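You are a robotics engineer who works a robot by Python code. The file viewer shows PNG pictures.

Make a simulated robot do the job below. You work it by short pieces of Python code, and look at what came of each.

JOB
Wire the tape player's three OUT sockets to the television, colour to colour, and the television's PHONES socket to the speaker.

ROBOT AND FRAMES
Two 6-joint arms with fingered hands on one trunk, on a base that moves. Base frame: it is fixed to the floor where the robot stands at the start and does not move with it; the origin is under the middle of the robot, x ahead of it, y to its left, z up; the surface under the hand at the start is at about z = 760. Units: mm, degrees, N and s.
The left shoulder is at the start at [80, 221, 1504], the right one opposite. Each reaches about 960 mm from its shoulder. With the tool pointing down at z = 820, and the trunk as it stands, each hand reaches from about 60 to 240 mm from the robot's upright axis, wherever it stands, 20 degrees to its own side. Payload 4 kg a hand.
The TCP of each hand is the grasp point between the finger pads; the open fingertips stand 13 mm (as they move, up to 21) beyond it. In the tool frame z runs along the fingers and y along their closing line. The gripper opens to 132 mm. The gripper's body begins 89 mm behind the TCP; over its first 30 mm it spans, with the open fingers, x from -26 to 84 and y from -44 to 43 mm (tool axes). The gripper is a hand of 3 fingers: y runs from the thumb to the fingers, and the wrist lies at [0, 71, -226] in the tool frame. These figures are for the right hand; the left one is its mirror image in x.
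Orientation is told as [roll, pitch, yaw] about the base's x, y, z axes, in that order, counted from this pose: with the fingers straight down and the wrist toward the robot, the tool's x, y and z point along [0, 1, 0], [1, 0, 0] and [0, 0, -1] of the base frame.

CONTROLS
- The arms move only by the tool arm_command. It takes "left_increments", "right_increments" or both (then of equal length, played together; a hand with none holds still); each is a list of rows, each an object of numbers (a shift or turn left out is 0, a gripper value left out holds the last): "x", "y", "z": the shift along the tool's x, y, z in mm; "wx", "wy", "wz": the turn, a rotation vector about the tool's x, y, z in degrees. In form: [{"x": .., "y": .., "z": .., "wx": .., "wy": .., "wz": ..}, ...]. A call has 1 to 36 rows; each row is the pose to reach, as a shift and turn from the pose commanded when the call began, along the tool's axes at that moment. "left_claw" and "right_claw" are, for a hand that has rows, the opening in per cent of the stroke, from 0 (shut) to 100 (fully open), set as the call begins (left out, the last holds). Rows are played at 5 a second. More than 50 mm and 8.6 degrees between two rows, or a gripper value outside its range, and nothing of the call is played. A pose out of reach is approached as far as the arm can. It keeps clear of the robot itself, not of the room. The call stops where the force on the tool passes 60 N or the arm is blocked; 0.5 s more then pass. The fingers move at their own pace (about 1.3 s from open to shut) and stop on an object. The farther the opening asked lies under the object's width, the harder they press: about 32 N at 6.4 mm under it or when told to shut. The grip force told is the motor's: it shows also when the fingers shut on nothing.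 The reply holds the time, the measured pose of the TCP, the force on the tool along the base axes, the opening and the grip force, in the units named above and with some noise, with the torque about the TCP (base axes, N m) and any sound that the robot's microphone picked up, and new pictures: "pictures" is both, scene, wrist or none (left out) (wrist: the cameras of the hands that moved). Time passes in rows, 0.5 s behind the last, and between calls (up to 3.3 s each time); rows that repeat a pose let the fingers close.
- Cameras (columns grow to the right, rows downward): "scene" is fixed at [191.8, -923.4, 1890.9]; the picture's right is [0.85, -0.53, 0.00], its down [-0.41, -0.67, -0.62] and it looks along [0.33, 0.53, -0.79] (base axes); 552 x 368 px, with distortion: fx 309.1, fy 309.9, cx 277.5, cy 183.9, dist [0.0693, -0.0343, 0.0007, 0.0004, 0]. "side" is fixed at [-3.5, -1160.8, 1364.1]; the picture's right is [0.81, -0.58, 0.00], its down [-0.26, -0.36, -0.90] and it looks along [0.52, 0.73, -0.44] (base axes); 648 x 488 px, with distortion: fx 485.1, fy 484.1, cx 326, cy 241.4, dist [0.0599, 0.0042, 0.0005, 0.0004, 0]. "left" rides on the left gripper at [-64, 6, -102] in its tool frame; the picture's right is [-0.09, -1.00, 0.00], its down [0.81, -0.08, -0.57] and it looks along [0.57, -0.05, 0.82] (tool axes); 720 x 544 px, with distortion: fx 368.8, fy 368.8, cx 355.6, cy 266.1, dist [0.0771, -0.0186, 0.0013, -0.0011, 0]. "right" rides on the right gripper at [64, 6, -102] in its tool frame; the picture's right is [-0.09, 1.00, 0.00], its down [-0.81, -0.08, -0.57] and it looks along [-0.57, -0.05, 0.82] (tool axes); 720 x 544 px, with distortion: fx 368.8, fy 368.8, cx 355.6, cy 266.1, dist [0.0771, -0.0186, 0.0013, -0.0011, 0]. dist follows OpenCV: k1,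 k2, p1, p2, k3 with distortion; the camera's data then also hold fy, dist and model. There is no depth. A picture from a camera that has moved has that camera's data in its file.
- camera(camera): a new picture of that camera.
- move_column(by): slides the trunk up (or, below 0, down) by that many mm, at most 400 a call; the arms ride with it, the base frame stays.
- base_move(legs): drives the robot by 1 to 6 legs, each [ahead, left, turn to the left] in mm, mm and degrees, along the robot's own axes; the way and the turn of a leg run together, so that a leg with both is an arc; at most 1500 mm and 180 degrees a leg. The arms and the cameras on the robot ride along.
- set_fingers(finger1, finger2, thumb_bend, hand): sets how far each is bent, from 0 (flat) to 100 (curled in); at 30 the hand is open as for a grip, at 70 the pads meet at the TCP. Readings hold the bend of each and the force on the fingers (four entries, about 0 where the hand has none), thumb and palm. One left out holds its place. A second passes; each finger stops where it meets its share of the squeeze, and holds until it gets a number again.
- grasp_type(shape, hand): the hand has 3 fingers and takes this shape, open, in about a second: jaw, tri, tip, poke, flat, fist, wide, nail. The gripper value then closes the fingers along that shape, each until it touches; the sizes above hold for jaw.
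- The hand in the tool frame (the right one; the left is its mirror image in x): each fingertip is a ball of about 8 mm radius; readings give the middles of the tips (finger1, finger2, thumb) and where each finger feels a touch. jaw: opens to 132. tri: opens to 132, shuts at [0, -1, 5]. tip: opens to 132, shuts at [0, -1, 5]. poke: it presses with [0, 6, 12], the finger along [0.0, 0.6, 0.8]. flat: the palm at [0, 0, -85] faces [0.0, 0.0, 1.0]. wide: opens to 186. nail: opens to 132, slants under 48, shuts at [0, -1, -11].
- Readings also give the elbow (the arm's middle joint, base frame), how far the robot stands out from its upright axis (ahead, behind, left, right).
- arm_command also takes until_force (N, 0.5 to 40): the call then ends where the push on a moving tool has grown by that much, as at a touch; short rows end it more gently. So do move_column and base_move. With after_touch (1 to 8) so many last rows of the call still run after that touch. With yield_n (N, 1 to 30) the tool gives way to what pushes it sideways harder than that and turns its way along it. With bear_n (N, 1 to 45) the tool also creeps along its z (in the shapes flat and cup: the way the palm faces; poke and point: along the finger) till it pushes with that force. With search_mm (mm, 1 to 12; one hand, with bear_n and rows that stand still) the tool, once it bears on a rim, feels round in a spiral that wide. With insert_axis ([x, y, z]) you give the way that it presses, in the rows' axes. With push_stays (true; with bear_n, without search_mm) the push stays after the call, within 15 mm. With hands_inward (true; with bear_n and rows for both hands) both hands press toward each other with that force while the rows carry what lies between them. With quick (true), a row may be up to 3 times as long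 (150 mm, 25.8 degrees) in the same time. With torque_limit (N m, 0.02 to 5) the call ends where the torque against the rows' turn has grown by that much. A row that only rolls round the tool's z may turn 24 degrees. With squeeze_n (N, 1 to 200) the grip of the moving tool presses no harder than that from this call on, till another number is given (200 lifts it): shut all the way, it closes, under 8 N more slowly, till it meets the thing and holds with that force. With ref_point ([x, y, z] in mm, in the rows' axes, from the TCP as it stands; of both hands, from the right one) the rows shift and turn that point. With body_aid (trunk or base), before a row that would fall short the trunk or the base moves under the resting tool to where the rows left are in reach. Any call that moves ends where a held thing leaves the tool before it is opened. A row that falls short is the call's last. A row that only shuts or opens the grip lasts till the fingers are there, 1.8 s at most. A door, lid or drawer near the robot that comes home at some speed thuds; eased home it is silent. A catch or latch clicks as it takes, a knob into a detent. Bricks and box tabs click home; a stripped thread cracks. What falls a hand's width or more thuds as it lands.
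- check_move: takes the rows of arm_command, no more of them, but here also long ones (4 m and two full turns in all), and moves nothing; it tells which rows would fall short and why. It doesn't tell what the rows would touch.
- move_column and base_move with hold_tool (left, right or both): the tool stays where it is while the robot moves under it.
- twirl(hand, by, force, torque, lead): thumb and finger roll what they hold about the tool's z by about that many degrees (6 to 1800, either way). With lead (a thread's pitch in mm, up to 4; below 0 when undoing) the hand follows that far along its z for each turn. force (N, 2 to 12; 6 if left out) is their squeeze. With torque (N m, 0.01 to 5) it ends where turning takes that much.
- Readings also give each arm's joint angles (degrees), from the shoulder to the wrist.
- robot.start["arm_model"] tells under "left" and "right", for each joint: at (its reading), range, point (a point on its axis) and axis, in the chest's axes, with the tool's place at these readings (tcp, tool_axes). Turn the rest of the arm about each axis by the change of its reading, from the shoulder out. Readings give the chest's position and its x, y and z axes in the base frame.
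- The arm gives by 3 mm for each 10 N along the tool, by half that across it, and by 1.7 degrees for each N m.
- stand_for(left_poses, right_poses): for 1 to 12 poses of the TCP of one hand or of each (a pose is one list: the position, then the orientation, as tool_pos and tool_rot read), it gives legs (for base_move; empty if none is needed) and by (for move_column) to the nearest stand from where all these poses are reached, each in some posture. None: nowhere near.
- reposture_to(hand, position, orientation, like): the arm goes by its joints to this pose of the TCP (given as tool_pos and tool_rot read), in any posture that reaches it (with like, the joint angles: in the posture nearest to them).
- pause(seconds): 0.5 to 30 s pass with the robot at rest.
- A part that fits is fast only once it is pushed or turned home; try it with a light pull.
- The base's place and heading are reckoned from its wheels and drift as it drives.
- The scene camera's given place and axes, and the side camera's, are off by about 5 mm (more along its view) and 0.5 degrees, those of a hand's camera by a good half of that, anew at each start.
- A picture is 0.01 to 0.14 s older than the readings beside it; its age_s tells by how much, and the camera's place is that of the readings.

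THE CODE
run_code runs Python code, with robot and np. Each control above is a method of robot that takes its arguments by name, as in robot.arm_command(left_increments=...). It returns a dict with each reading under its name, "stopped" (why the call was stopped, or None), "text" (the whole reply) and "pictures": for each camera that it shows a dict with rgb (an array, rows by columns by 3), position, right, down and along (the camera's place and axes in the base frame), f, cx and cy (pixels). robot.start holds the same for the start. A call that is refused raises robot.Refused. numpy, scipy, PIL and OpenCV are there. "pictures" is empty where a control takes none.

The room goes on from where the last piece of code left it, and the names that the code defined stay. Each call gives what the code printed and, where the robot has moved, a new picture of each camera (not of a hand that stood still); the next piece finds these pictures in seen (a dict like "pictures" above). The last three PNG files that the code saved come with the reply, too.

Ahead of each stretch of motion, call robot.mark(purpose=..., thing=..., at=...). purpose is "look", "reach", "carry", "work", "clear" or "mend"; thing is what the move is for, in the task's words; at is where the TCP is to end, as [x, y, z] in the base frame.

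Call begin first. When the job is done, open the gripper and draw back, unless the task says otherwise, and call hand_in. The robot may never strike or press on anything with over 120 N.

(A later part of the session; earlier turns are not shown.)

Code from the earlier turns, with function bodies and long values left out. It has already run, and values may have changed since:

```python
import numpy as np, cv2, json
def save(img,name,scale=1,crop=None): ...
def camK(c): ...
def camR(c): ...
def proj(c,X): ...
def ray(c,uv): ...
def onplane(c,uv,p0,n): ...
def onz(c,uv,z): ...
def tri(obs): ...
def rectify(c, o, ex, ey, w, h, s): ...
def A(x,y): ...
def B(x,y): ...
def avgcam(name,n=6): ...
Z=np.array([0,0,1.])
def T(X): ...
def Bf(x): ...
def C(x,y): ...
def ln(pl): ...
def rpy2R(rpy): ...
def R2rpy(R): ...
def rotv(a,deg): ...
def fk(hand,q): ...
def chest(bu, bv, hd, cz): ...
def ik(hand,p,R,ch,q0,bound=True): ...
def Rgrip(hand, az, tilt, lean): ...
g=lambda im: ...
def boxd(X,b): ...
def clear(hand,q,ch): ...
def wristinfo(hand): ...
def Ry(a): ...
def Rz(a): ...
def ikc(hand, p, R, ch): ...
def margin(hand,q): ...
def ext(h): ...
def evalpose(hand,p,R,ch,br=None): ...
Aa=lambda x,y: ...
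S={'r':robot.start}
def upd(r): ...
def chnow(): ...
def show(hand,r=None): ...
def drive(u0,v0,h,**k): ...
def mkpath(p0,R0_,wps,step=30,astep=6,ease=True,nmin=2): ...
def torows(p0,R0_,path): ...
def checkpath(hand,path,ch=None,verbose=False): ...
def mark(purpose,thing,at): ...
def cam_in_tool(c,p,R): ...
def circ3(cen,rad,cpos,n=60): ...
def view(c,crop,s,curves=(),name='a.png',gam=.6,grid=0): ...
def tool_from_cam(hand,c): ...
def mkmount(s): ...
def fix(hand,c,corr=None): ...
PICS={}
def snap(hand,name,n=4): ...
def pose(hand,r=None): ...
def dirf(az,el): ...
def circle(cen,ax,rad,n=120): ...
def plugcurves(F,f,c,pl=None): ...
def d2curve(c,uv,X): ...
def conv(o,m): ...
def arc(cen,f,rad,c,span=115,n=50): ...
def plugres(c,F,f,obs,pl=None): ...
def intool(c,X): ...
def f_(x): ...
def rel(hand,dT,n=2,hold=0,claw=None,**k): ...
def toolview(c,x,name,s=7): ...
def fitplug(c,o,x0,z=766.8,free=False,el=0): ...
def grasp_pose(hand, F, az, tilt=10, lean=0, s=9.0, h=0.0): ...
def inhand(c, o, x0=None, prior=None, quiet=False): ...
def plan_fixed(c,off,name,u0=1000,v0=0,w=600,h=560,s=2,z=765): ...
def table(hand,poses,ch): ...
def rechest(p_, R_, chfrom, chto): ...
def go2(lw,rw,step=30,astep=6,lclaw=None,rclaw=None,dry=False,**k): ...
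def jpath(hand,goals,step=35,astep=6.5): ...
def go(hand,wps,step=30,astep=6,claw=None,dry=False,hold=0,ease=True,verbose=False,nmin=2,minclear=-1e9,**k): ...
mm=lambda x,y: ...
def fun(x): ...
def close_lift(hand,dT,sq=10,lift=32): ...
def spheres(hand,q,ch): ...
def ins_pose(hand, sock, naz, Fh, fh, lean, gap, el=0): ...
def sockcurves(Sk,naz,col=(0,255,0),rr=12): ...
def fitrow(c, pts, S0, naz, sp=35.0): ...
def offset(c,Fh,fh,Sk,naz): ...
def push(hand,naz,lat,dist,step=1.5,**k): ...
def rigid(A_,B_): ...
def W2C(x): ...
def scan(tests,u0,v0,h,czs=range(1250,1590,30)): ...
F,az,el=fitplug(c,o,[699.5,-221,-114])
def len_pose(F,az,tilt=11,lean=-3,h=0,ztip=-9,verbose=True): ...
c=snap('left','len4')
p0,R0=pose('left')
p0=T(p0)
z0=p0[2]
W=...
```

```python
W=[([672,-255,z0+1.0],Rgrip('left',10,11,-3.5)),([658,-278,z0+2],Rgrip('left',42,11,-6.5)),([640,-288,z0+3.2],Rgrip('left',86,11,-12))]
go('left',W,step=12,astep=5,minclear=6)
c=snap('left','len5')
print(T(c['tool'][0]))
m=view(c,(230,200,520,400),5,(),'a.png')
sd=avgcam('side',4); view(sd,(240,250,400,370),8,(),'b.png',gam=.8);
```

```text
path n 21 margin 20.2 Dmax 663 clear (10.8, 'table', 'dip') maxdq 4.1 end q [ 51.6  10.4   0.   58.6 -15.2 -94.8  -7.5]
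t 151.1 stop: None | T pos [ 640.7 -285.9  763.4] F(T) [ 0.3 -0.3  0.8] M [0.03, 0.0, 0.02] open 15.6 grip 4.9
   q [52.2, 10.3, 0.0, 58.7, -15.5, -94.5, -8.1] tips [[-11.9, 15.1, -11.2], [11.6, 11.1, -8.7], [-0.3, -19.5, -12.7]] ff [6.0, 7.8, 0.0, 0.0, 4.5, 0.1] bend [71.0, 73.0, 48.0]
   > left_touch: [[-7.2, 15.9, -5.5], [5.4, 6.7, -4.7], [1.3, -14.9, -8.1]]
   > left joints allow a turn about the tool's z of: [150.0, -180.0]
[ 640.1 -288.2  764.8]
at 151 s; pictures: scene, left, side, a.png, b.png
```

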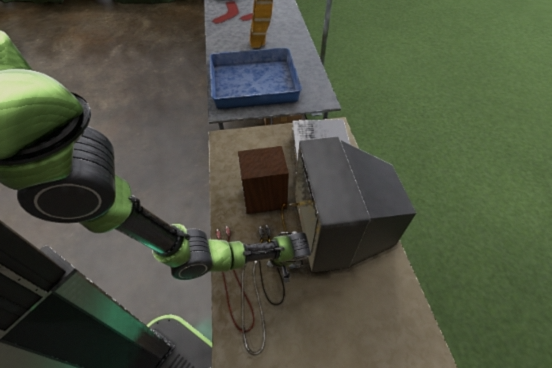

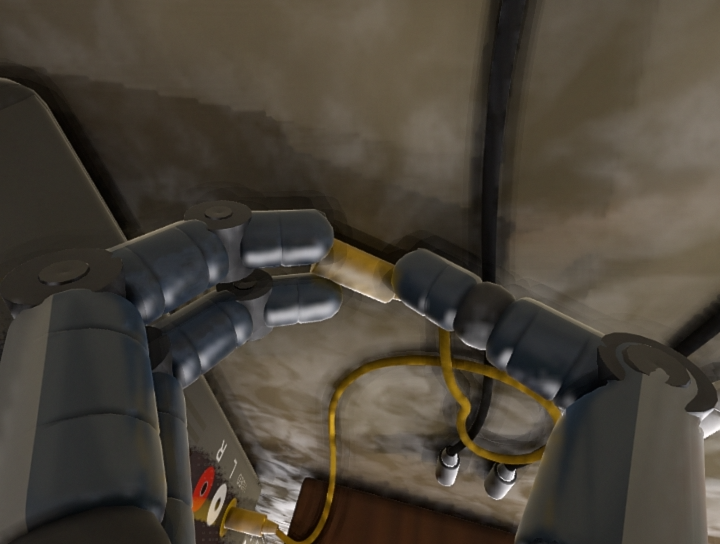

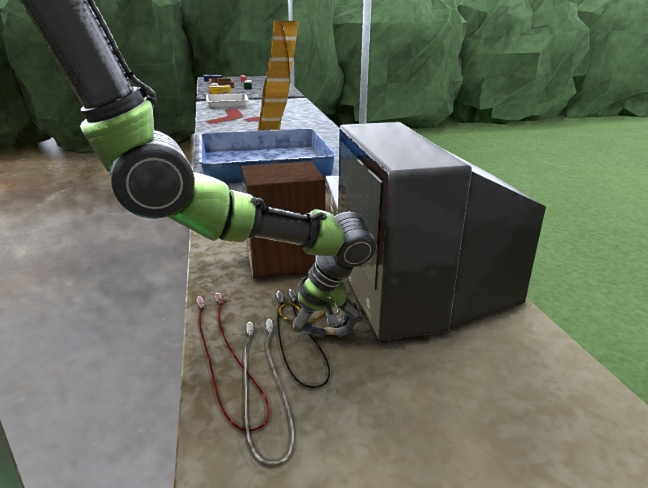

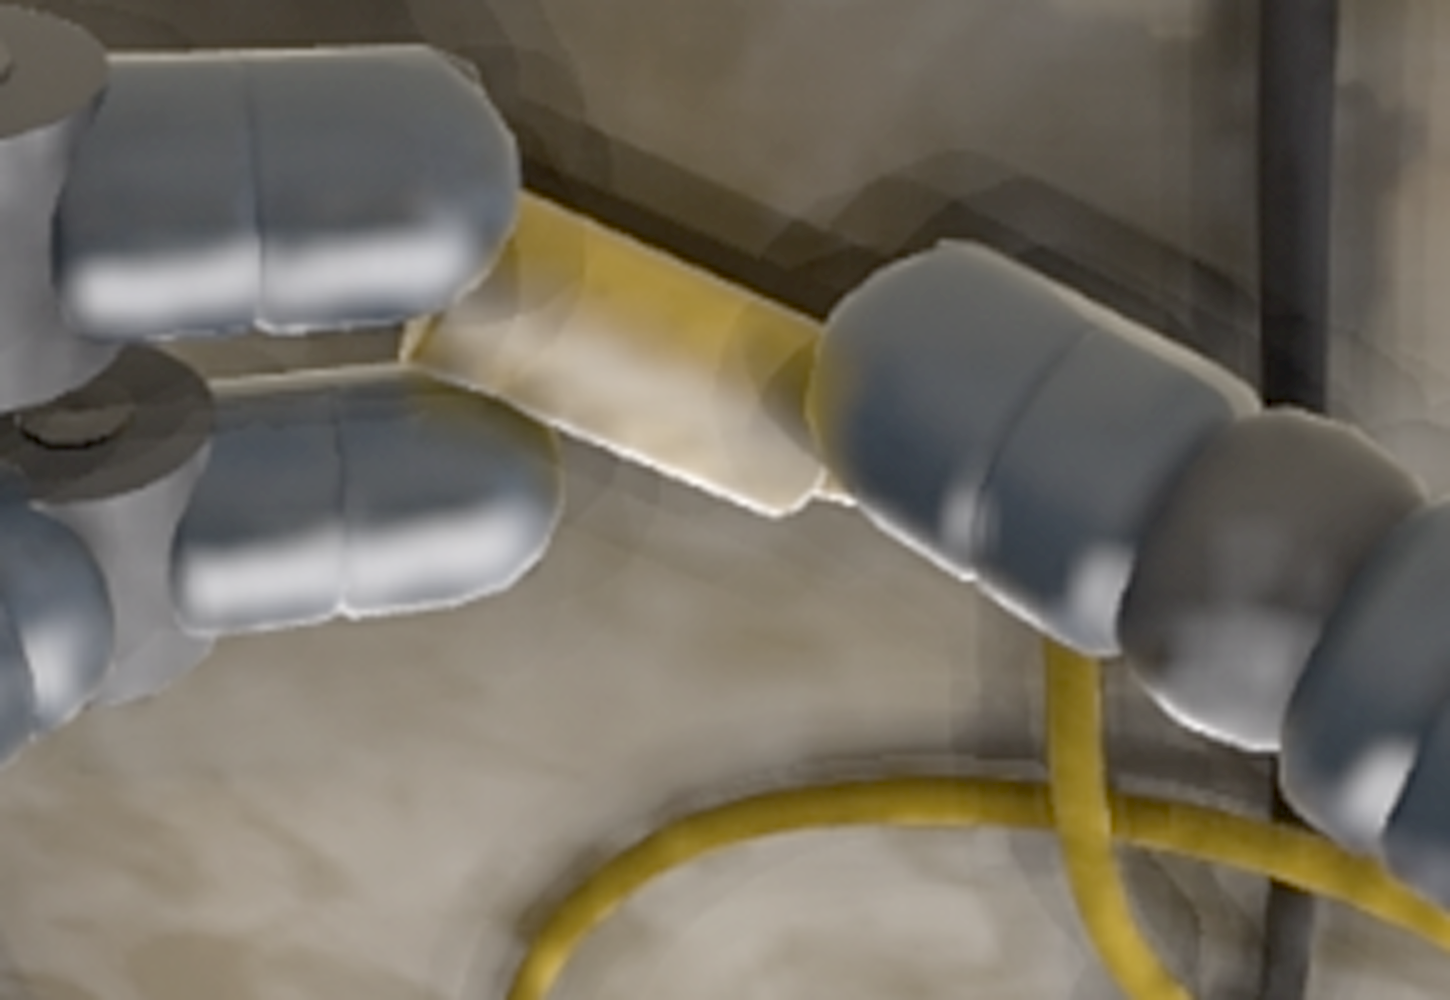

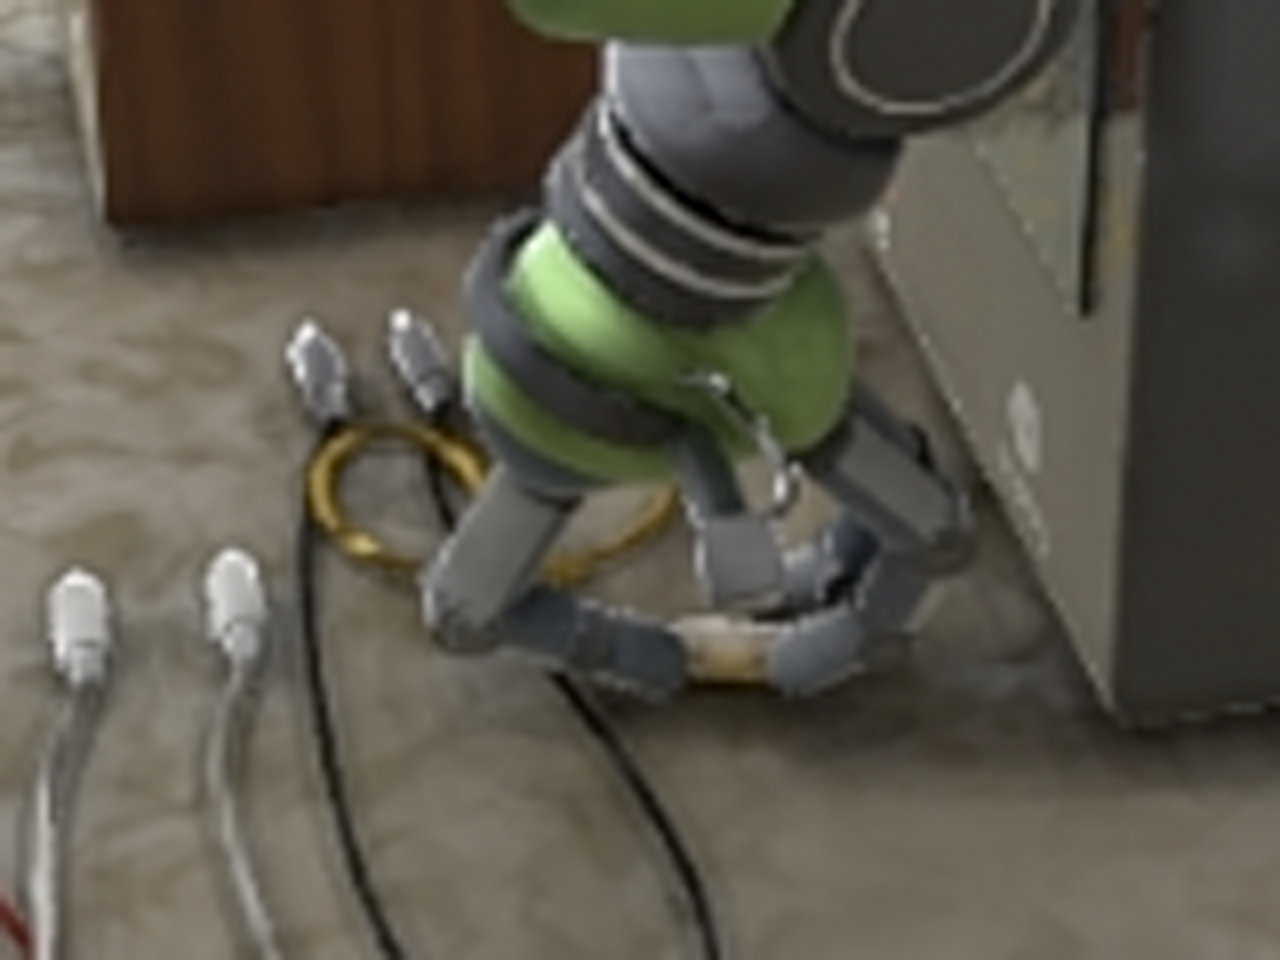

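```python
mark('mend','yellow plug (regrip crosswise)',[638,-290,800])
rel('left',[0,0,-0.6],n=1,hold=2,claw=21)
c=snap('left','len6')
m=view(c,(230,200,520,400),5,(),'a.png')
```

```text
t 152.9 stop: None | T pos [ 641.1 -286.7  764.7] F(T) [0.7 1.3 5.3] M [-0.01, 0.13, 0.0] open 31.8 grip 0.0
   q [52.3, 10.5, 0.0, 58.5, -15.6, -94.7, -8.1] tips [[-11.9, 21.2, -10.8], [12.1, 21.7, -10.0], [0.1, -25.8, -11.7]] ff [0.1, 0.0, 0.0, 0.0, 5.1, 0.0] bend [67.0, 67.0, 48.0]
   > left_mean force: [0.88, -0.43, 4.06]
   > left_touch: [-, -, [-5.1, -25.9, -2.9]]
   > right_mean force: [0.13, -0.05, 0.03]
   > left joints allow a turn about the tool's z of: [150.0, -180.0]
at 153 s; pictures: scene, left, side, a.png
```

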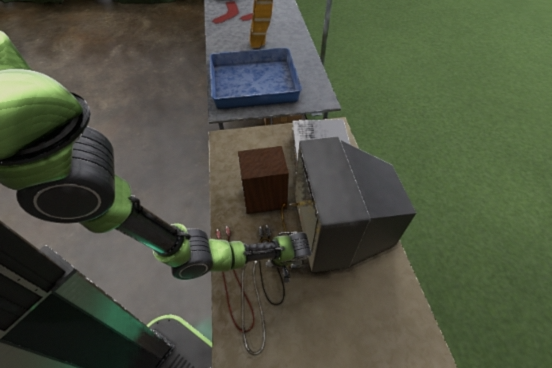

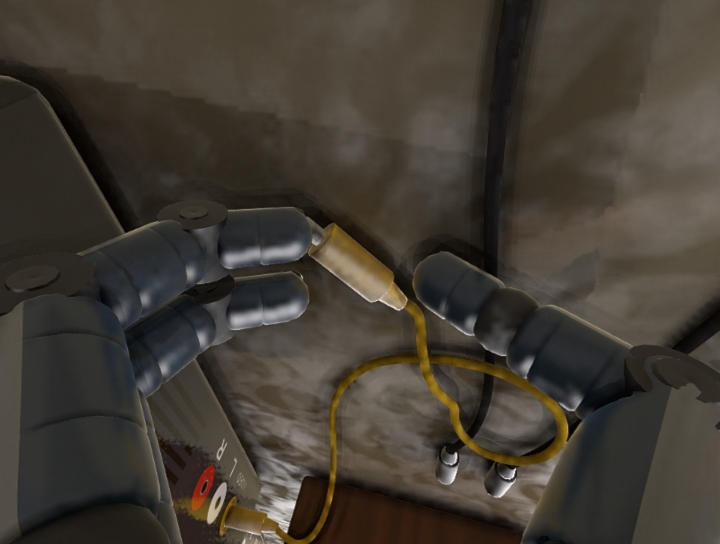

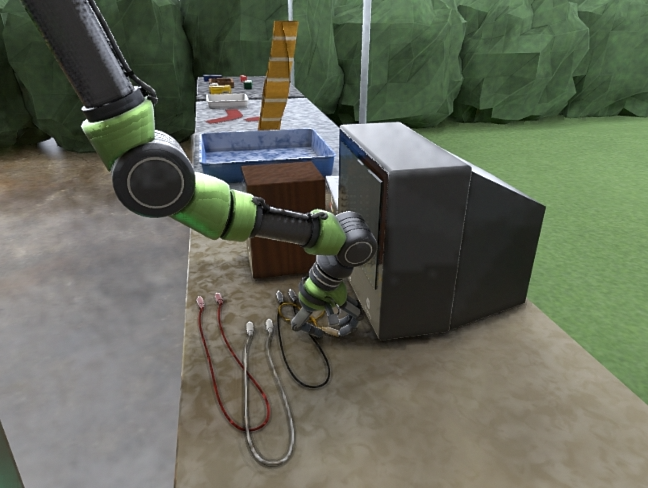

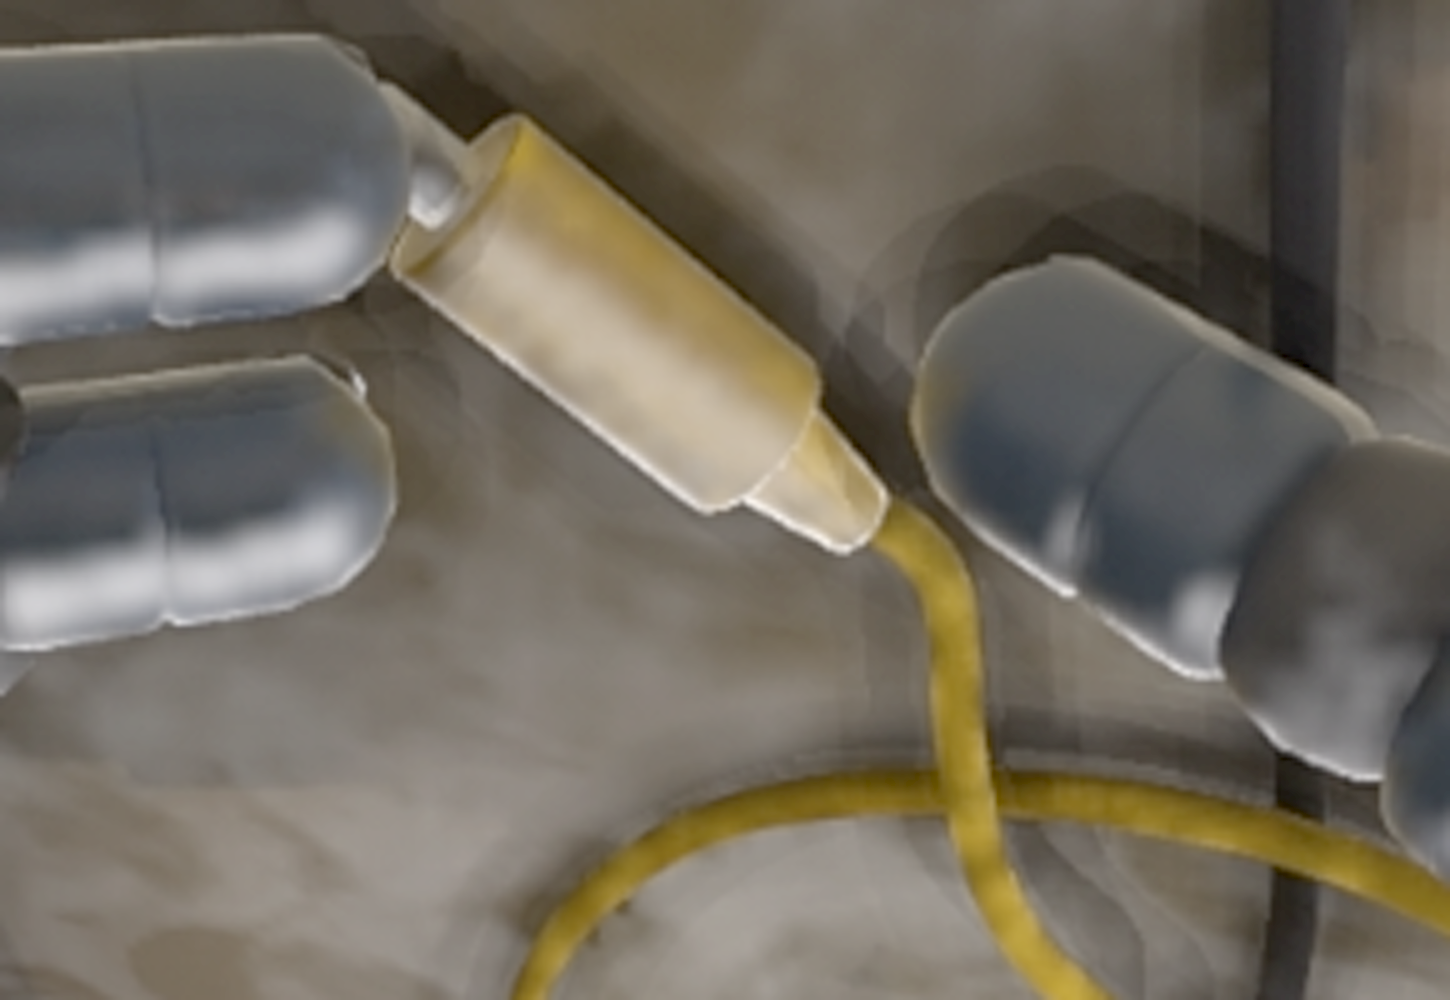

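```python
c=PICS['len6']
o={'S':[m(560,150),m(680,255),m(790,350),m(430,300),m(550,390),m(670,485)],'F':[m(505,180),m(470,225),m(430,262)],'B':[m(818,390),m(795,440),m(750,490)]}
F,az,el=fitplug(c,o,[652,-298,-50])
p0,R0=pose('left'); p0=T(p0)
W=[(p0+[1,1,24],R0),([638,-290,802],Rgrip('left',40,11,-6)),([640,-290,804],Rgrip('left',-35,8,-3))]
go('left',W,step=15,astep=7,minclear=6,claw=17)
c=snap('left','y3pre')
m=view(c,(230,100,520,300),5,plugcurves(Bf(F),dirf(az,0),c),'a.png')
```

```text
plug F [ 651.4 -292.5  766.8] az -42.4 el 0.0 maxres 1.77
path n 21 margin 15.6 Dmax 657 clear (10.4, 'tv', 'wrist') maxdq 8.4 end q [  56.2   -4.2    0.    82.   -24.8  -46.5 -125. ]
t 157.6 stop: None | T pos [ 640.8 -289.5  803.6] F(T) [-0.   0.3  0.7] M [-0.01, -0.0, -0.03] open 22.2 grip 0.1
   q [57.0, -4.5, 0.0, 82.4, -24.2, -46.3, -125.9] tips [[-12.0, 18.3, -10.4], [11.7, 18.3, -11.0], [0.0, -20.3, -11.9]] ff [0.0, 0.0, 0.0, 0.0, 0.1, 0.0] bend [69.0, 69.0, 48.0]
   > left joints allow a turn about the tool's z of: [20.0, -320.0]
at 158 s; pictures: scene, left, side, a.png
```

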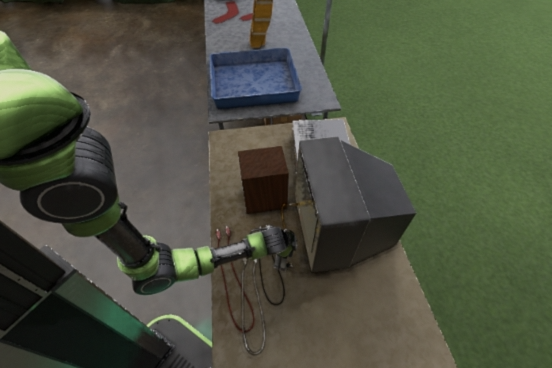

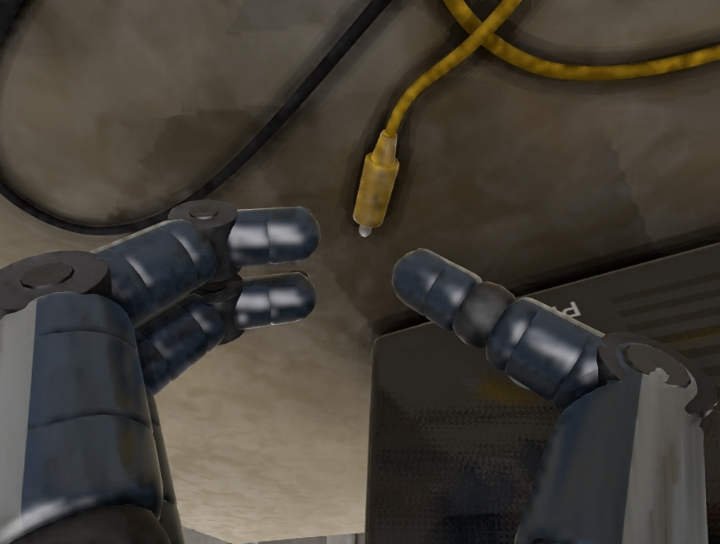

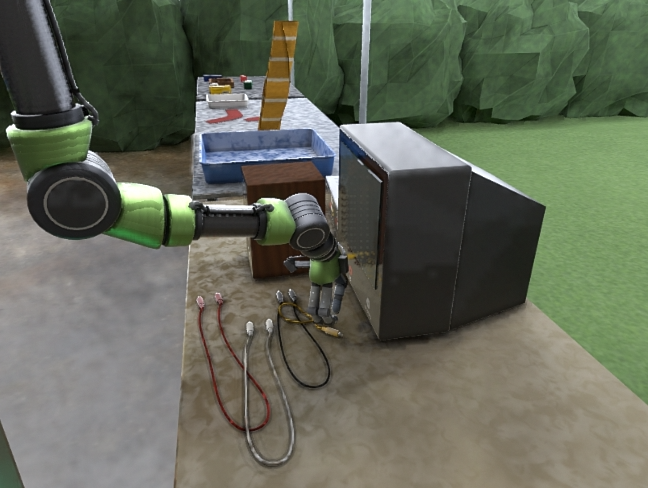

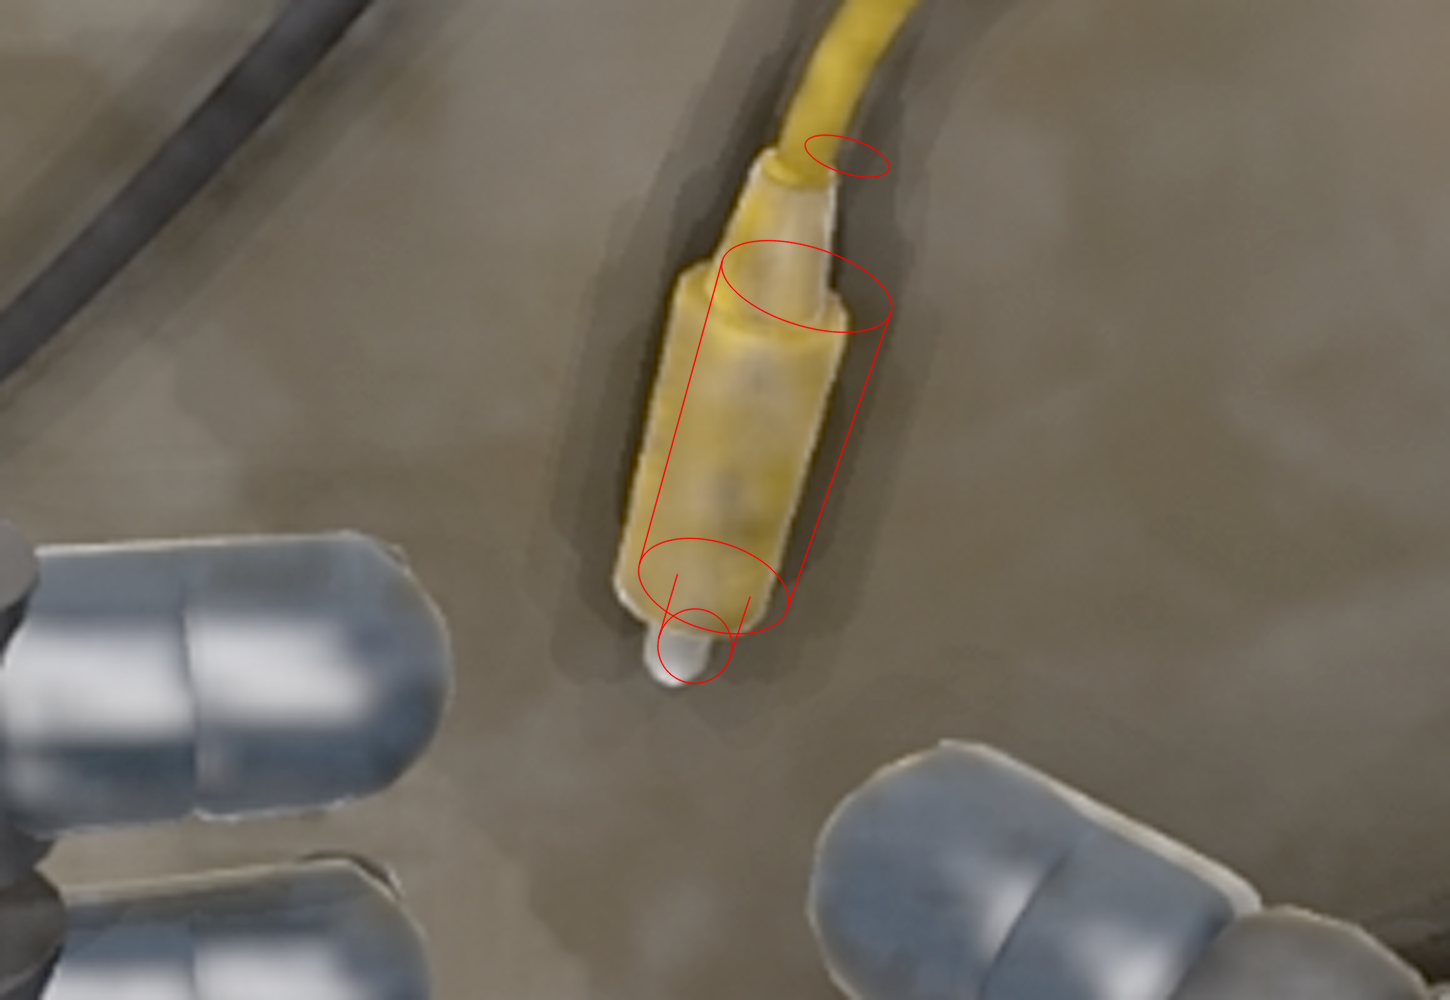

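```python
c=PICS['y3pre']
o={'S':[m(668,325),m(642,450),m(620,560),m(838,360),m(806,470),m(775,580)],'F':[m(630,610),m(740,630),m(760,615)],'B':[m(700,268),m(840,300),m(790,345),m(720,325)],'T':[m(672,686)]}
F,az,el=fitplug(c,o,[650,-293,-39])
pg,Rg=grasp_pose('left',F,az-3,4,0,s=9.5)
print(pg)
mark('reach','yellow plug (tape end)',pg)
go('left',[(pg+[0,0,16],Rg),(pg+[0,0,4],Rg)],step=12,hold=1)
c=snap('left','y3pre2')
print(T(c['tool'][0]))
m=view(c,(270,180,450,340),6,plugcurves(Bf(F),dirf(az,0),c),'a.png')
```

```text
plug F [ 651.4 -295.   766.8] az -40.9 el 0.0 maxres 1.66
[ 636.1 -281.1  758.5]
path n 6 margin 41.2 Dmax 624 clear (10.8, 'table', 'dip') maxdq 2.5 end q [  56.2   -2.2    0.    72.1  -28.9  -36.1 -129.3]
t 159.2 stop: None | T pos [ 636.8 -280.4  760.1] F(T) [-0.7 -0.5 -0.4] M [-0.02, 0.0, -0.01] open 22.2 grip 0.0
   q [57.2, -2.4, 0.0, 72.2, -27.7, -35.7, -130.6] tips [[-12.0, 18.3, -10.4], [11.7, 18.3, -11.0], [0.0, -20.3, -11.9]] ff [0.0, 0.0, 0.0, 0.0, 0.0, 0.1] bend [69.0, 69.0, 48.0]
   > left joints allow a turn about the tool's z of: [20.0, -330.0]
[ 635.9 -281.   761.4]
at 159 s; pictures: scene, left, side, a.png
```

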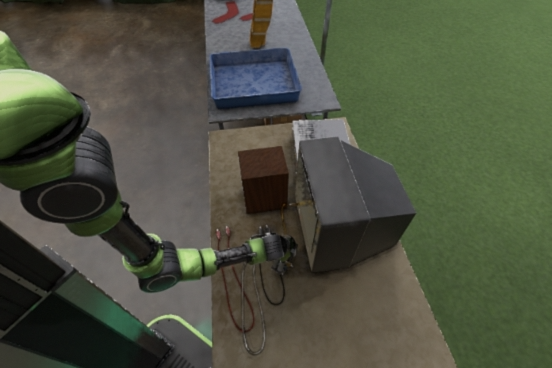

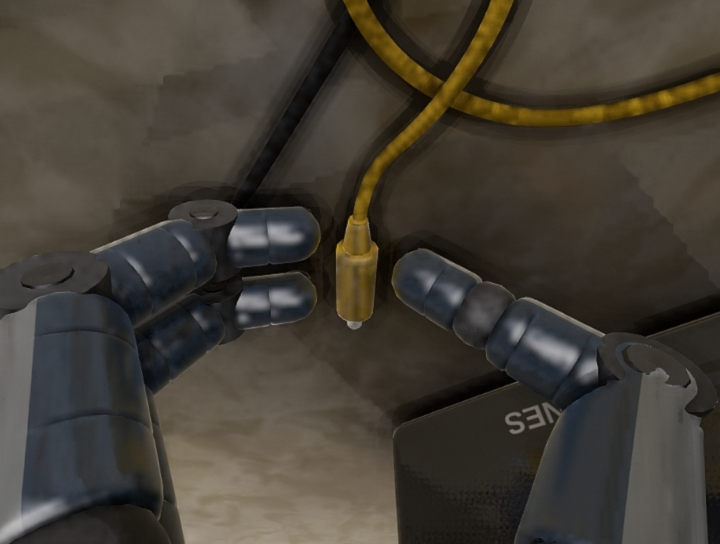

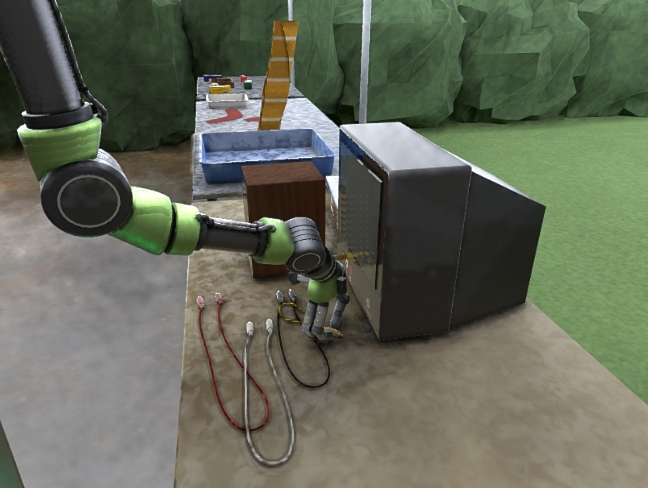

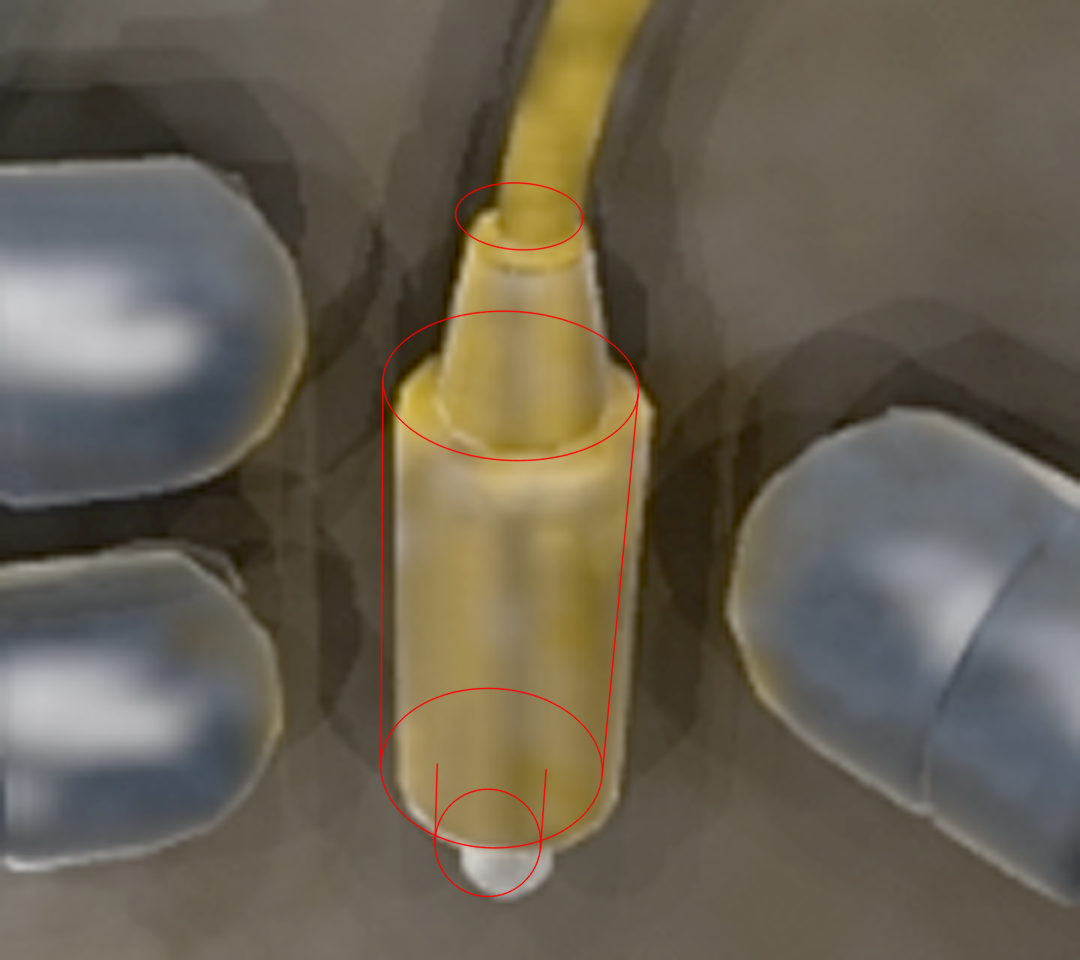

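```python
c=PICS['y3pre2']
o={'S':[m(393,450),m(396,600),m(399,770),m(651,450),m(638,600),m(622,780)],'F':[m(420,820),m(455,843),m(570,847),m(605,822)],'B':[m(410,378),m(630,378),m(525,480),m(450,465),m(600,468)],'T':[m(507,898)]}
F,az,el=fitplug(c,o,[651,-295,-40])
p,R=c['tool']; print('F in tool now',R.T@(Bf(F)-p),'at contact',R.T@(Bf(F)-p+Z*3), 'f',R.T@dirf(az,0))
# compare with earlier grips
for k in ['y2lift','y1lift']:
    view(PICS[k],(270,180,450,340),5,(),k+'.png')
```

```text
plug F [ 653.  -294.8  766.8] az -39.8 el 0.0 maxres 1.77
F in tool now [22.3 -1.8 -3.7] at contact [22.5 -1.8 -6.7] f [ 1.  -0.1  0.1]
at 159 s; pictures: y2lift.png, y1lift.png
```

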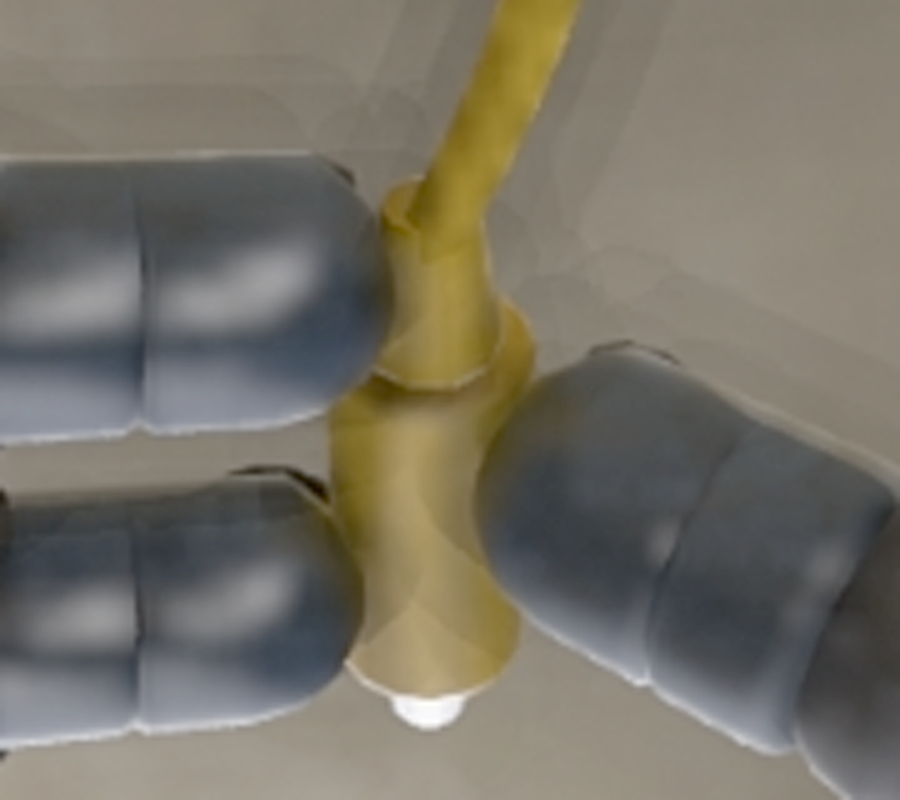

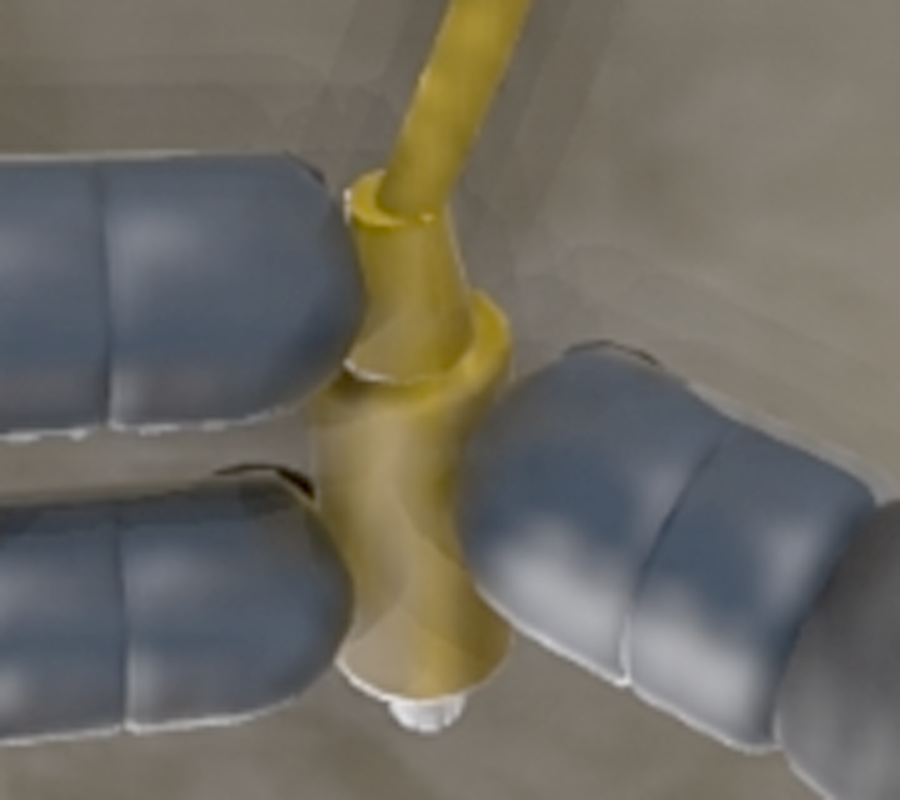

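```python
f=T(dirf(az,0))
close_lift('left',f*0.8+[0,0,-2.2],sq=10)
mark('carry','yellow plug to tape player OUT',[715,118,801])
rel('left',[0,0,32],n=4)
c=snap('left','y3lift')
m=view(c,(270,180,450,340),6,(),'a.png')
```

```text
t 160.2 stop: None | T pos [ 636.7 -280.4  759.1] F(T) [-1.2  1.3  2.7] M [0.06, -0.01, 0.05] open 22.4 grip 0.1
   q [57.1, -2.0, 0.0, 71.4, -28.4, -35.2, -129.9] tips [[-11.6, 19.0, -11.1], [11.7, 18.3, -11.0], [0.0, -20.3, -11.9]] ff [0.3, 0.0, 0.0, 0.1, 2.9, 0.0] bend [69.0, 69.0, 48.0]
   > left_mean force: [0.01, 0.89, 3.55]
   > left_touch: [[-16.3, 14.2, -3.1], -, [-5.3, -18.1, -1.3]]
   > right_mean force: [0.09, 0.35, -0.15]
   > left joints allow a turn about the tool's z of: [20.0, -330.0]
t 161.5 stop: None | T pos [ 637.  -281.   758.3] F(T) [ 0.6 -1.1  1.7] M [-0.03, -0.0, -0.02] open 8.6 grip 10.0
   q [57.1, -2.0, 0.0, 71.3, -28.2, -35.2, -130.0] tips [[-11.5, 11.3, -10.7], [11.9, 11.8, -10.6], [-0.7, -12.7, -12.9]] ff [3.8, 3.8, 0.0, 0.0, 7.5, 0.0] bend [73.0, 73.0, 55.0]
   > left_mean force: [0.46, 0.57, 3.03]
   > left_touch: [[-9.9, 7.3, -9.3], [11.0, 6.4, -10.4], [-0.2, -6.4, -10.8]]
   > right_mean force: [0.09, -0.3, -0.12]
   > left joints allow a turn about the tool's z of: [20.0, -330.0]
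t 162.8 stop: None | T pos [ 638.3 -280.6  788.9] F(T) [-0.1 -0.2  0.2] M [-0.03, 0.01, -0.04] open 8.2 grip 9.8
   q [57.1, -4.1, 0.0, 79.2, -24.9, -40.4, -134.1] tips [[-11.5, 11.3, -10.7], [11.9, 11.8, -10.6], [-0.7, -12.7, -12.9]] ff [3.4, 3.5, 0.0, 0.1, 6.8, 0.0] bend [73.0, 73.0, 55.0]
   > left_touch: [[-10.7, 4.7, -10.6], [10.4, 6.0, -10.5], [-0.7, -5.9, -10.0]]
   > left joints allow a turn about the tool's z of: [20.0, -330.0]
at 163 s; pictures: scene, left, side, a.png
```

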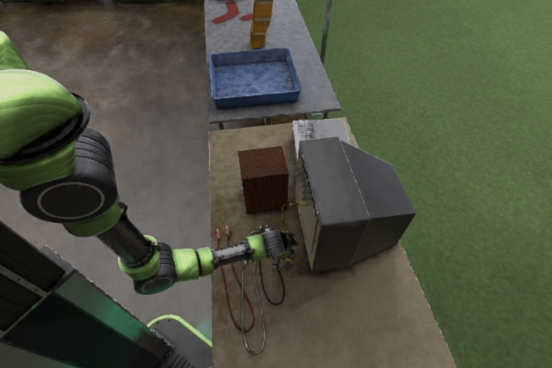

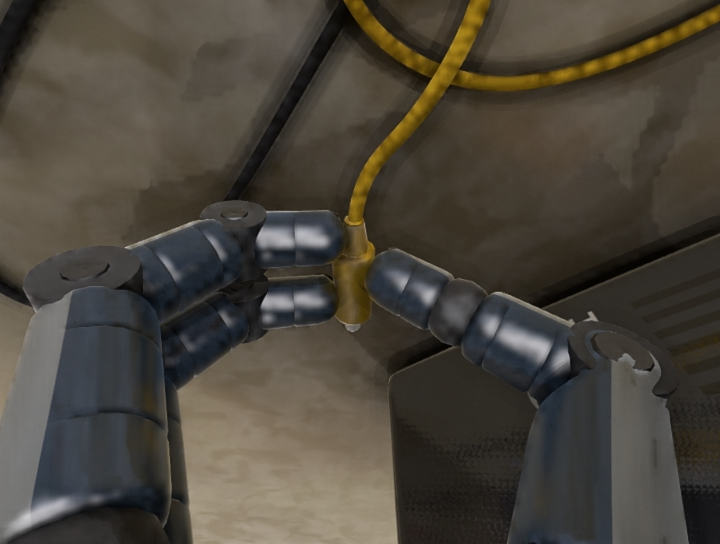

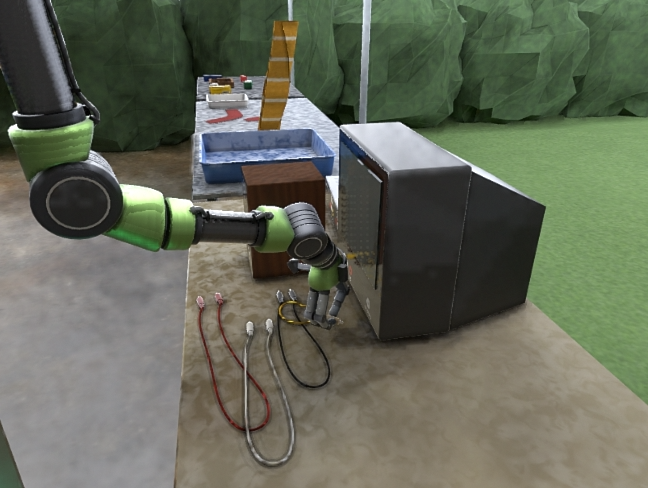

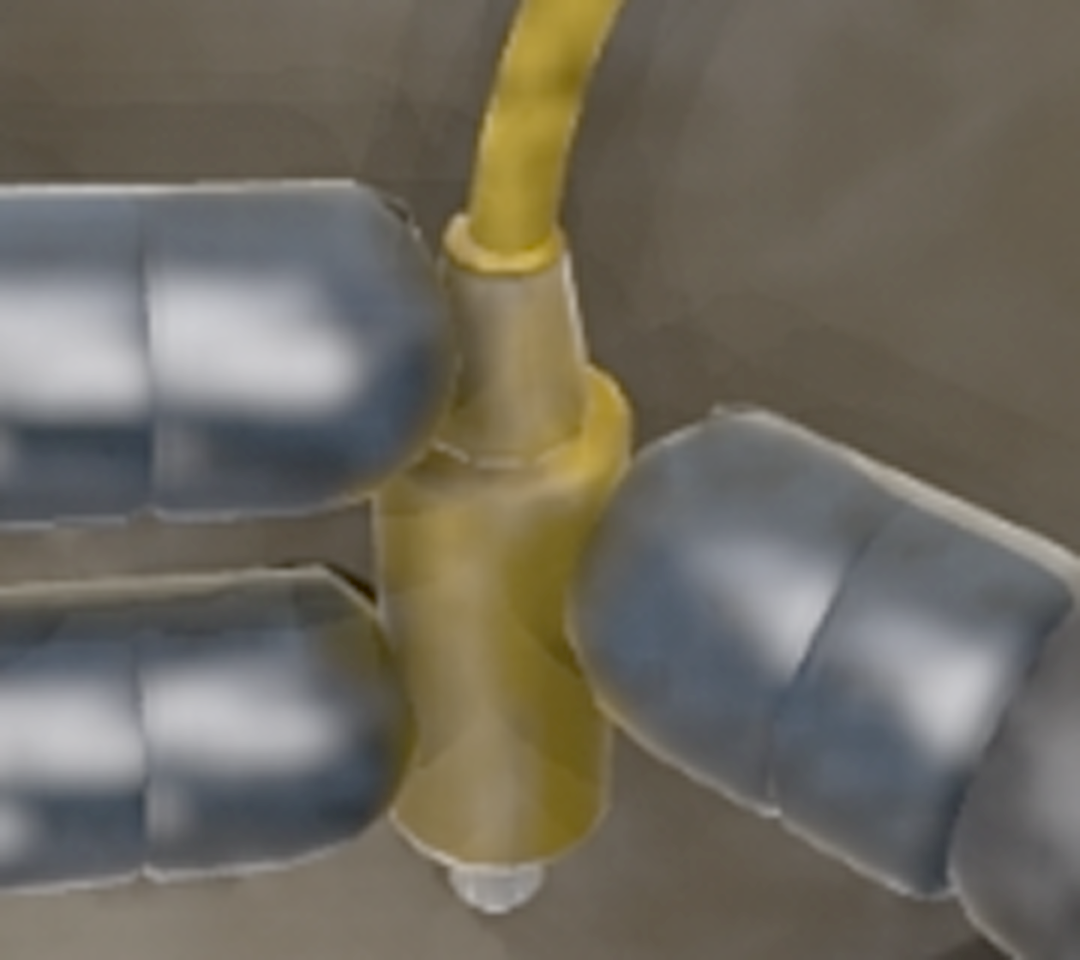

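```python
c=PICS['y3lift']
o={'S':[m(376,520),m(381,590),m(391,805),m(633,420),m(610,740),m(608,790)],'F':[m(410,838),m(445,862),m(550,860),m(590,830)],'B':[m(610,380),m(520,490),m(580,478)],'T':[m(497,912)],'E':[m(445,240),m(505,275),m(562,245)]}
Fh,fh=inhand(c,o,prior=(-8,1.5,4,3))
view(c,(270,180,450,340),6,plugcurves(c['tool'][0]+c['tool'][1]@Fh,c['tool'][1]@fh,c),'a.png')
chB=lambda cz:chest(35,-130,-41,cz)
def carry_pose(P,az,tilt,lean):
    return np.array(P,float),Rgrip('left',az,tilt,lean)
for cz in (1515,1490,1460):
    print('cz',cz)
    table('left',[('a',*carry_pose([620,-200,860],20,4,0)),('a2',*carry_pose([620,-170,880],60,4,-25)),('b',*carry_pose([660,-110,950],90,0,-45)),('c',*carry_pose([690,-70,1040],90,0,-60)),('d',*carry_pose([695,40,1045],90,0,-60)),('e',*carry_pose([700,140,1040],80,0,-55)),
     ('f',*carry_pose([705,175,990],40,0,-45)),('g',*carry_pose([705,165,900],10,4,-45)),('h',*ins_pose('left',[750,118,801],-5,Fh,fh,-45,28)),('i',*ins_pose('left',[750,118,801],-5,Fh,fh,-45,0))],chB(cz))
```

```text
in hand F [22.6 -1.1 -4. ] yaw -4.6 pitch 4.9 zc -6.0 sd [0.4 0.1 0.4 0.2 0.4] maxres 1.15 tip [32.5 -1.8 -3.2]
cz 1515
   a [   7.6   15.2    0.    67.8  -27.6 -112.9  -39.1] m 2 D 638 (42.7, 'tv', 'wrist')
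   a2 [  17.    -0.1    0.    91.8   -4.8 -106.5   -4.6] m 8 D 554 (62.3, 'tv', 'knuckle')
   b [ 23.7  -8.2   0.  107.8  -1.4 -95.   17.1] m 20 D 484 (40.7, 'tv', 'dip')
   c [ 29.9 -11.6   0.  120.1  -3.7 -89.   10.5] m 26 D 425 (21.1, 'tv', 'dip')
   d [ 51.  -10.8   0.  120.2   3.4 -89.9  -9.4] m 25 D 424 (12.2, 'spk', 'thumbknuckle')
   e [ 69.9  -0.7   0.  111.6   9.4 -99.1 -36.5] m 16 D 467 (24.5, 'spk', 'thumbknuckle')
   f [  75.3   15.8    0.    86.1    4.9 -101.3  -83.3] m 14 D 576 (40.5, 'spk', 'dip')
   g [  74.1   23.     0.    60.3    5.6  -82.4 -111.1] m 33 D 658 (17.5, 'spk', 'dip')
   h out 723
   i out 740
cz 1490
   a [   7.6   14.3    0.    73.2  -28.6 -116.9  -41.5] m -2 D 621 (42.7, 'tv', 'wrist')
   a2 [  17.    -0.2    0.    96.1   -4.9 -110.7   -4.9] m 4 D 536 (62.3, 'tv', 'knuckle')
   b [ 23.7  -7.8   0.  111.6  -1.4 -99.2  17. ] m 16 D 466 (40.7, 'tv', 'dip')
   c [ 29.9 -10.6   0.  123.5  -3.7 -93.4  10.2] m 22 D 407 (21.1, 'tv', 'dip')
   d [ 51.   -9.7   0.  123.6   3.4 -94.3  -9.2] m 21 D 407 (12.2, 'spk', 'thumbknuckle')
   e [  69.9    0.4    0.   114.7    9.5 -103.2  -35.8] m 12 D 452 (24.6, 'spk', 'thumbknuckle')
   f [  75.3   16.3    0.    89.5    5.  -105.3  -83. ] m 10 D 563 (40.6, 'spk', 'dip')
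   g [  74.1   22.1    0.    65.9    5.6  -87.1 -110.6] m 28 D 643 (17.6, 'spk', 'dip')
   h [  69.6   29.     0.    36.1    9.   -62.6 -127.6] m 34 D 705 (-13.7, 'spk', 'knuckle')
   i out 722
cz 1460
   a [   7.6   13.8    0.    78.9  -30.1 -121.5  -44.4] m -6 D 602 (42.6, 'tv', 'wrist')
   a2 [  17.    -0.     0.   100.9   -5.1 -115.6   -5.4] m -1 D 516 (62.3, 'tv', 'knuckle')
   b [  23.7   -7.     0.   115.9   -1.5 -104.3   16.8] m 11 D 446 (40.7, 'tv', 'dip')
   c [ 29.9  -9.    0.  127.3  -3.8 -98.8   9.9] m 16 D 387 (21.1, 'tv', 'dip')
   d [ 51.   -8.    0.  127.3   3.4 -99.7  -8.8] m 15 D 387 (12.2, 'spk', 'thumbknuckle')
   e [  69.9    2.1    0.   118.     9.7 -108.3  -34.9] m 7 D 435 (24.7, 'spk', 'thumbknuckle')
   f [  75.3   17.3    0.    93.3    5.1 -110.   -82.5] m 5 D 548 (40.7, 'spk', 'dip')
   g [  74.1   21.6    0.    71.7    5.6  -92.3 -110.1] m 23 D 626 (17.7, 'spk', 'dip')
   h [  69.6   24.9    0.    48.5    8.5  -70.9 -126.2] m 37 D 685 (-13.7, 'spk', 'knuckle')
   i [  67.9   31.1    0.    38.     8.7  -66.5 -125.2] m 36 D 703 (2.8, 'tape', 'body')
at 163 s; pictures: a.png
```

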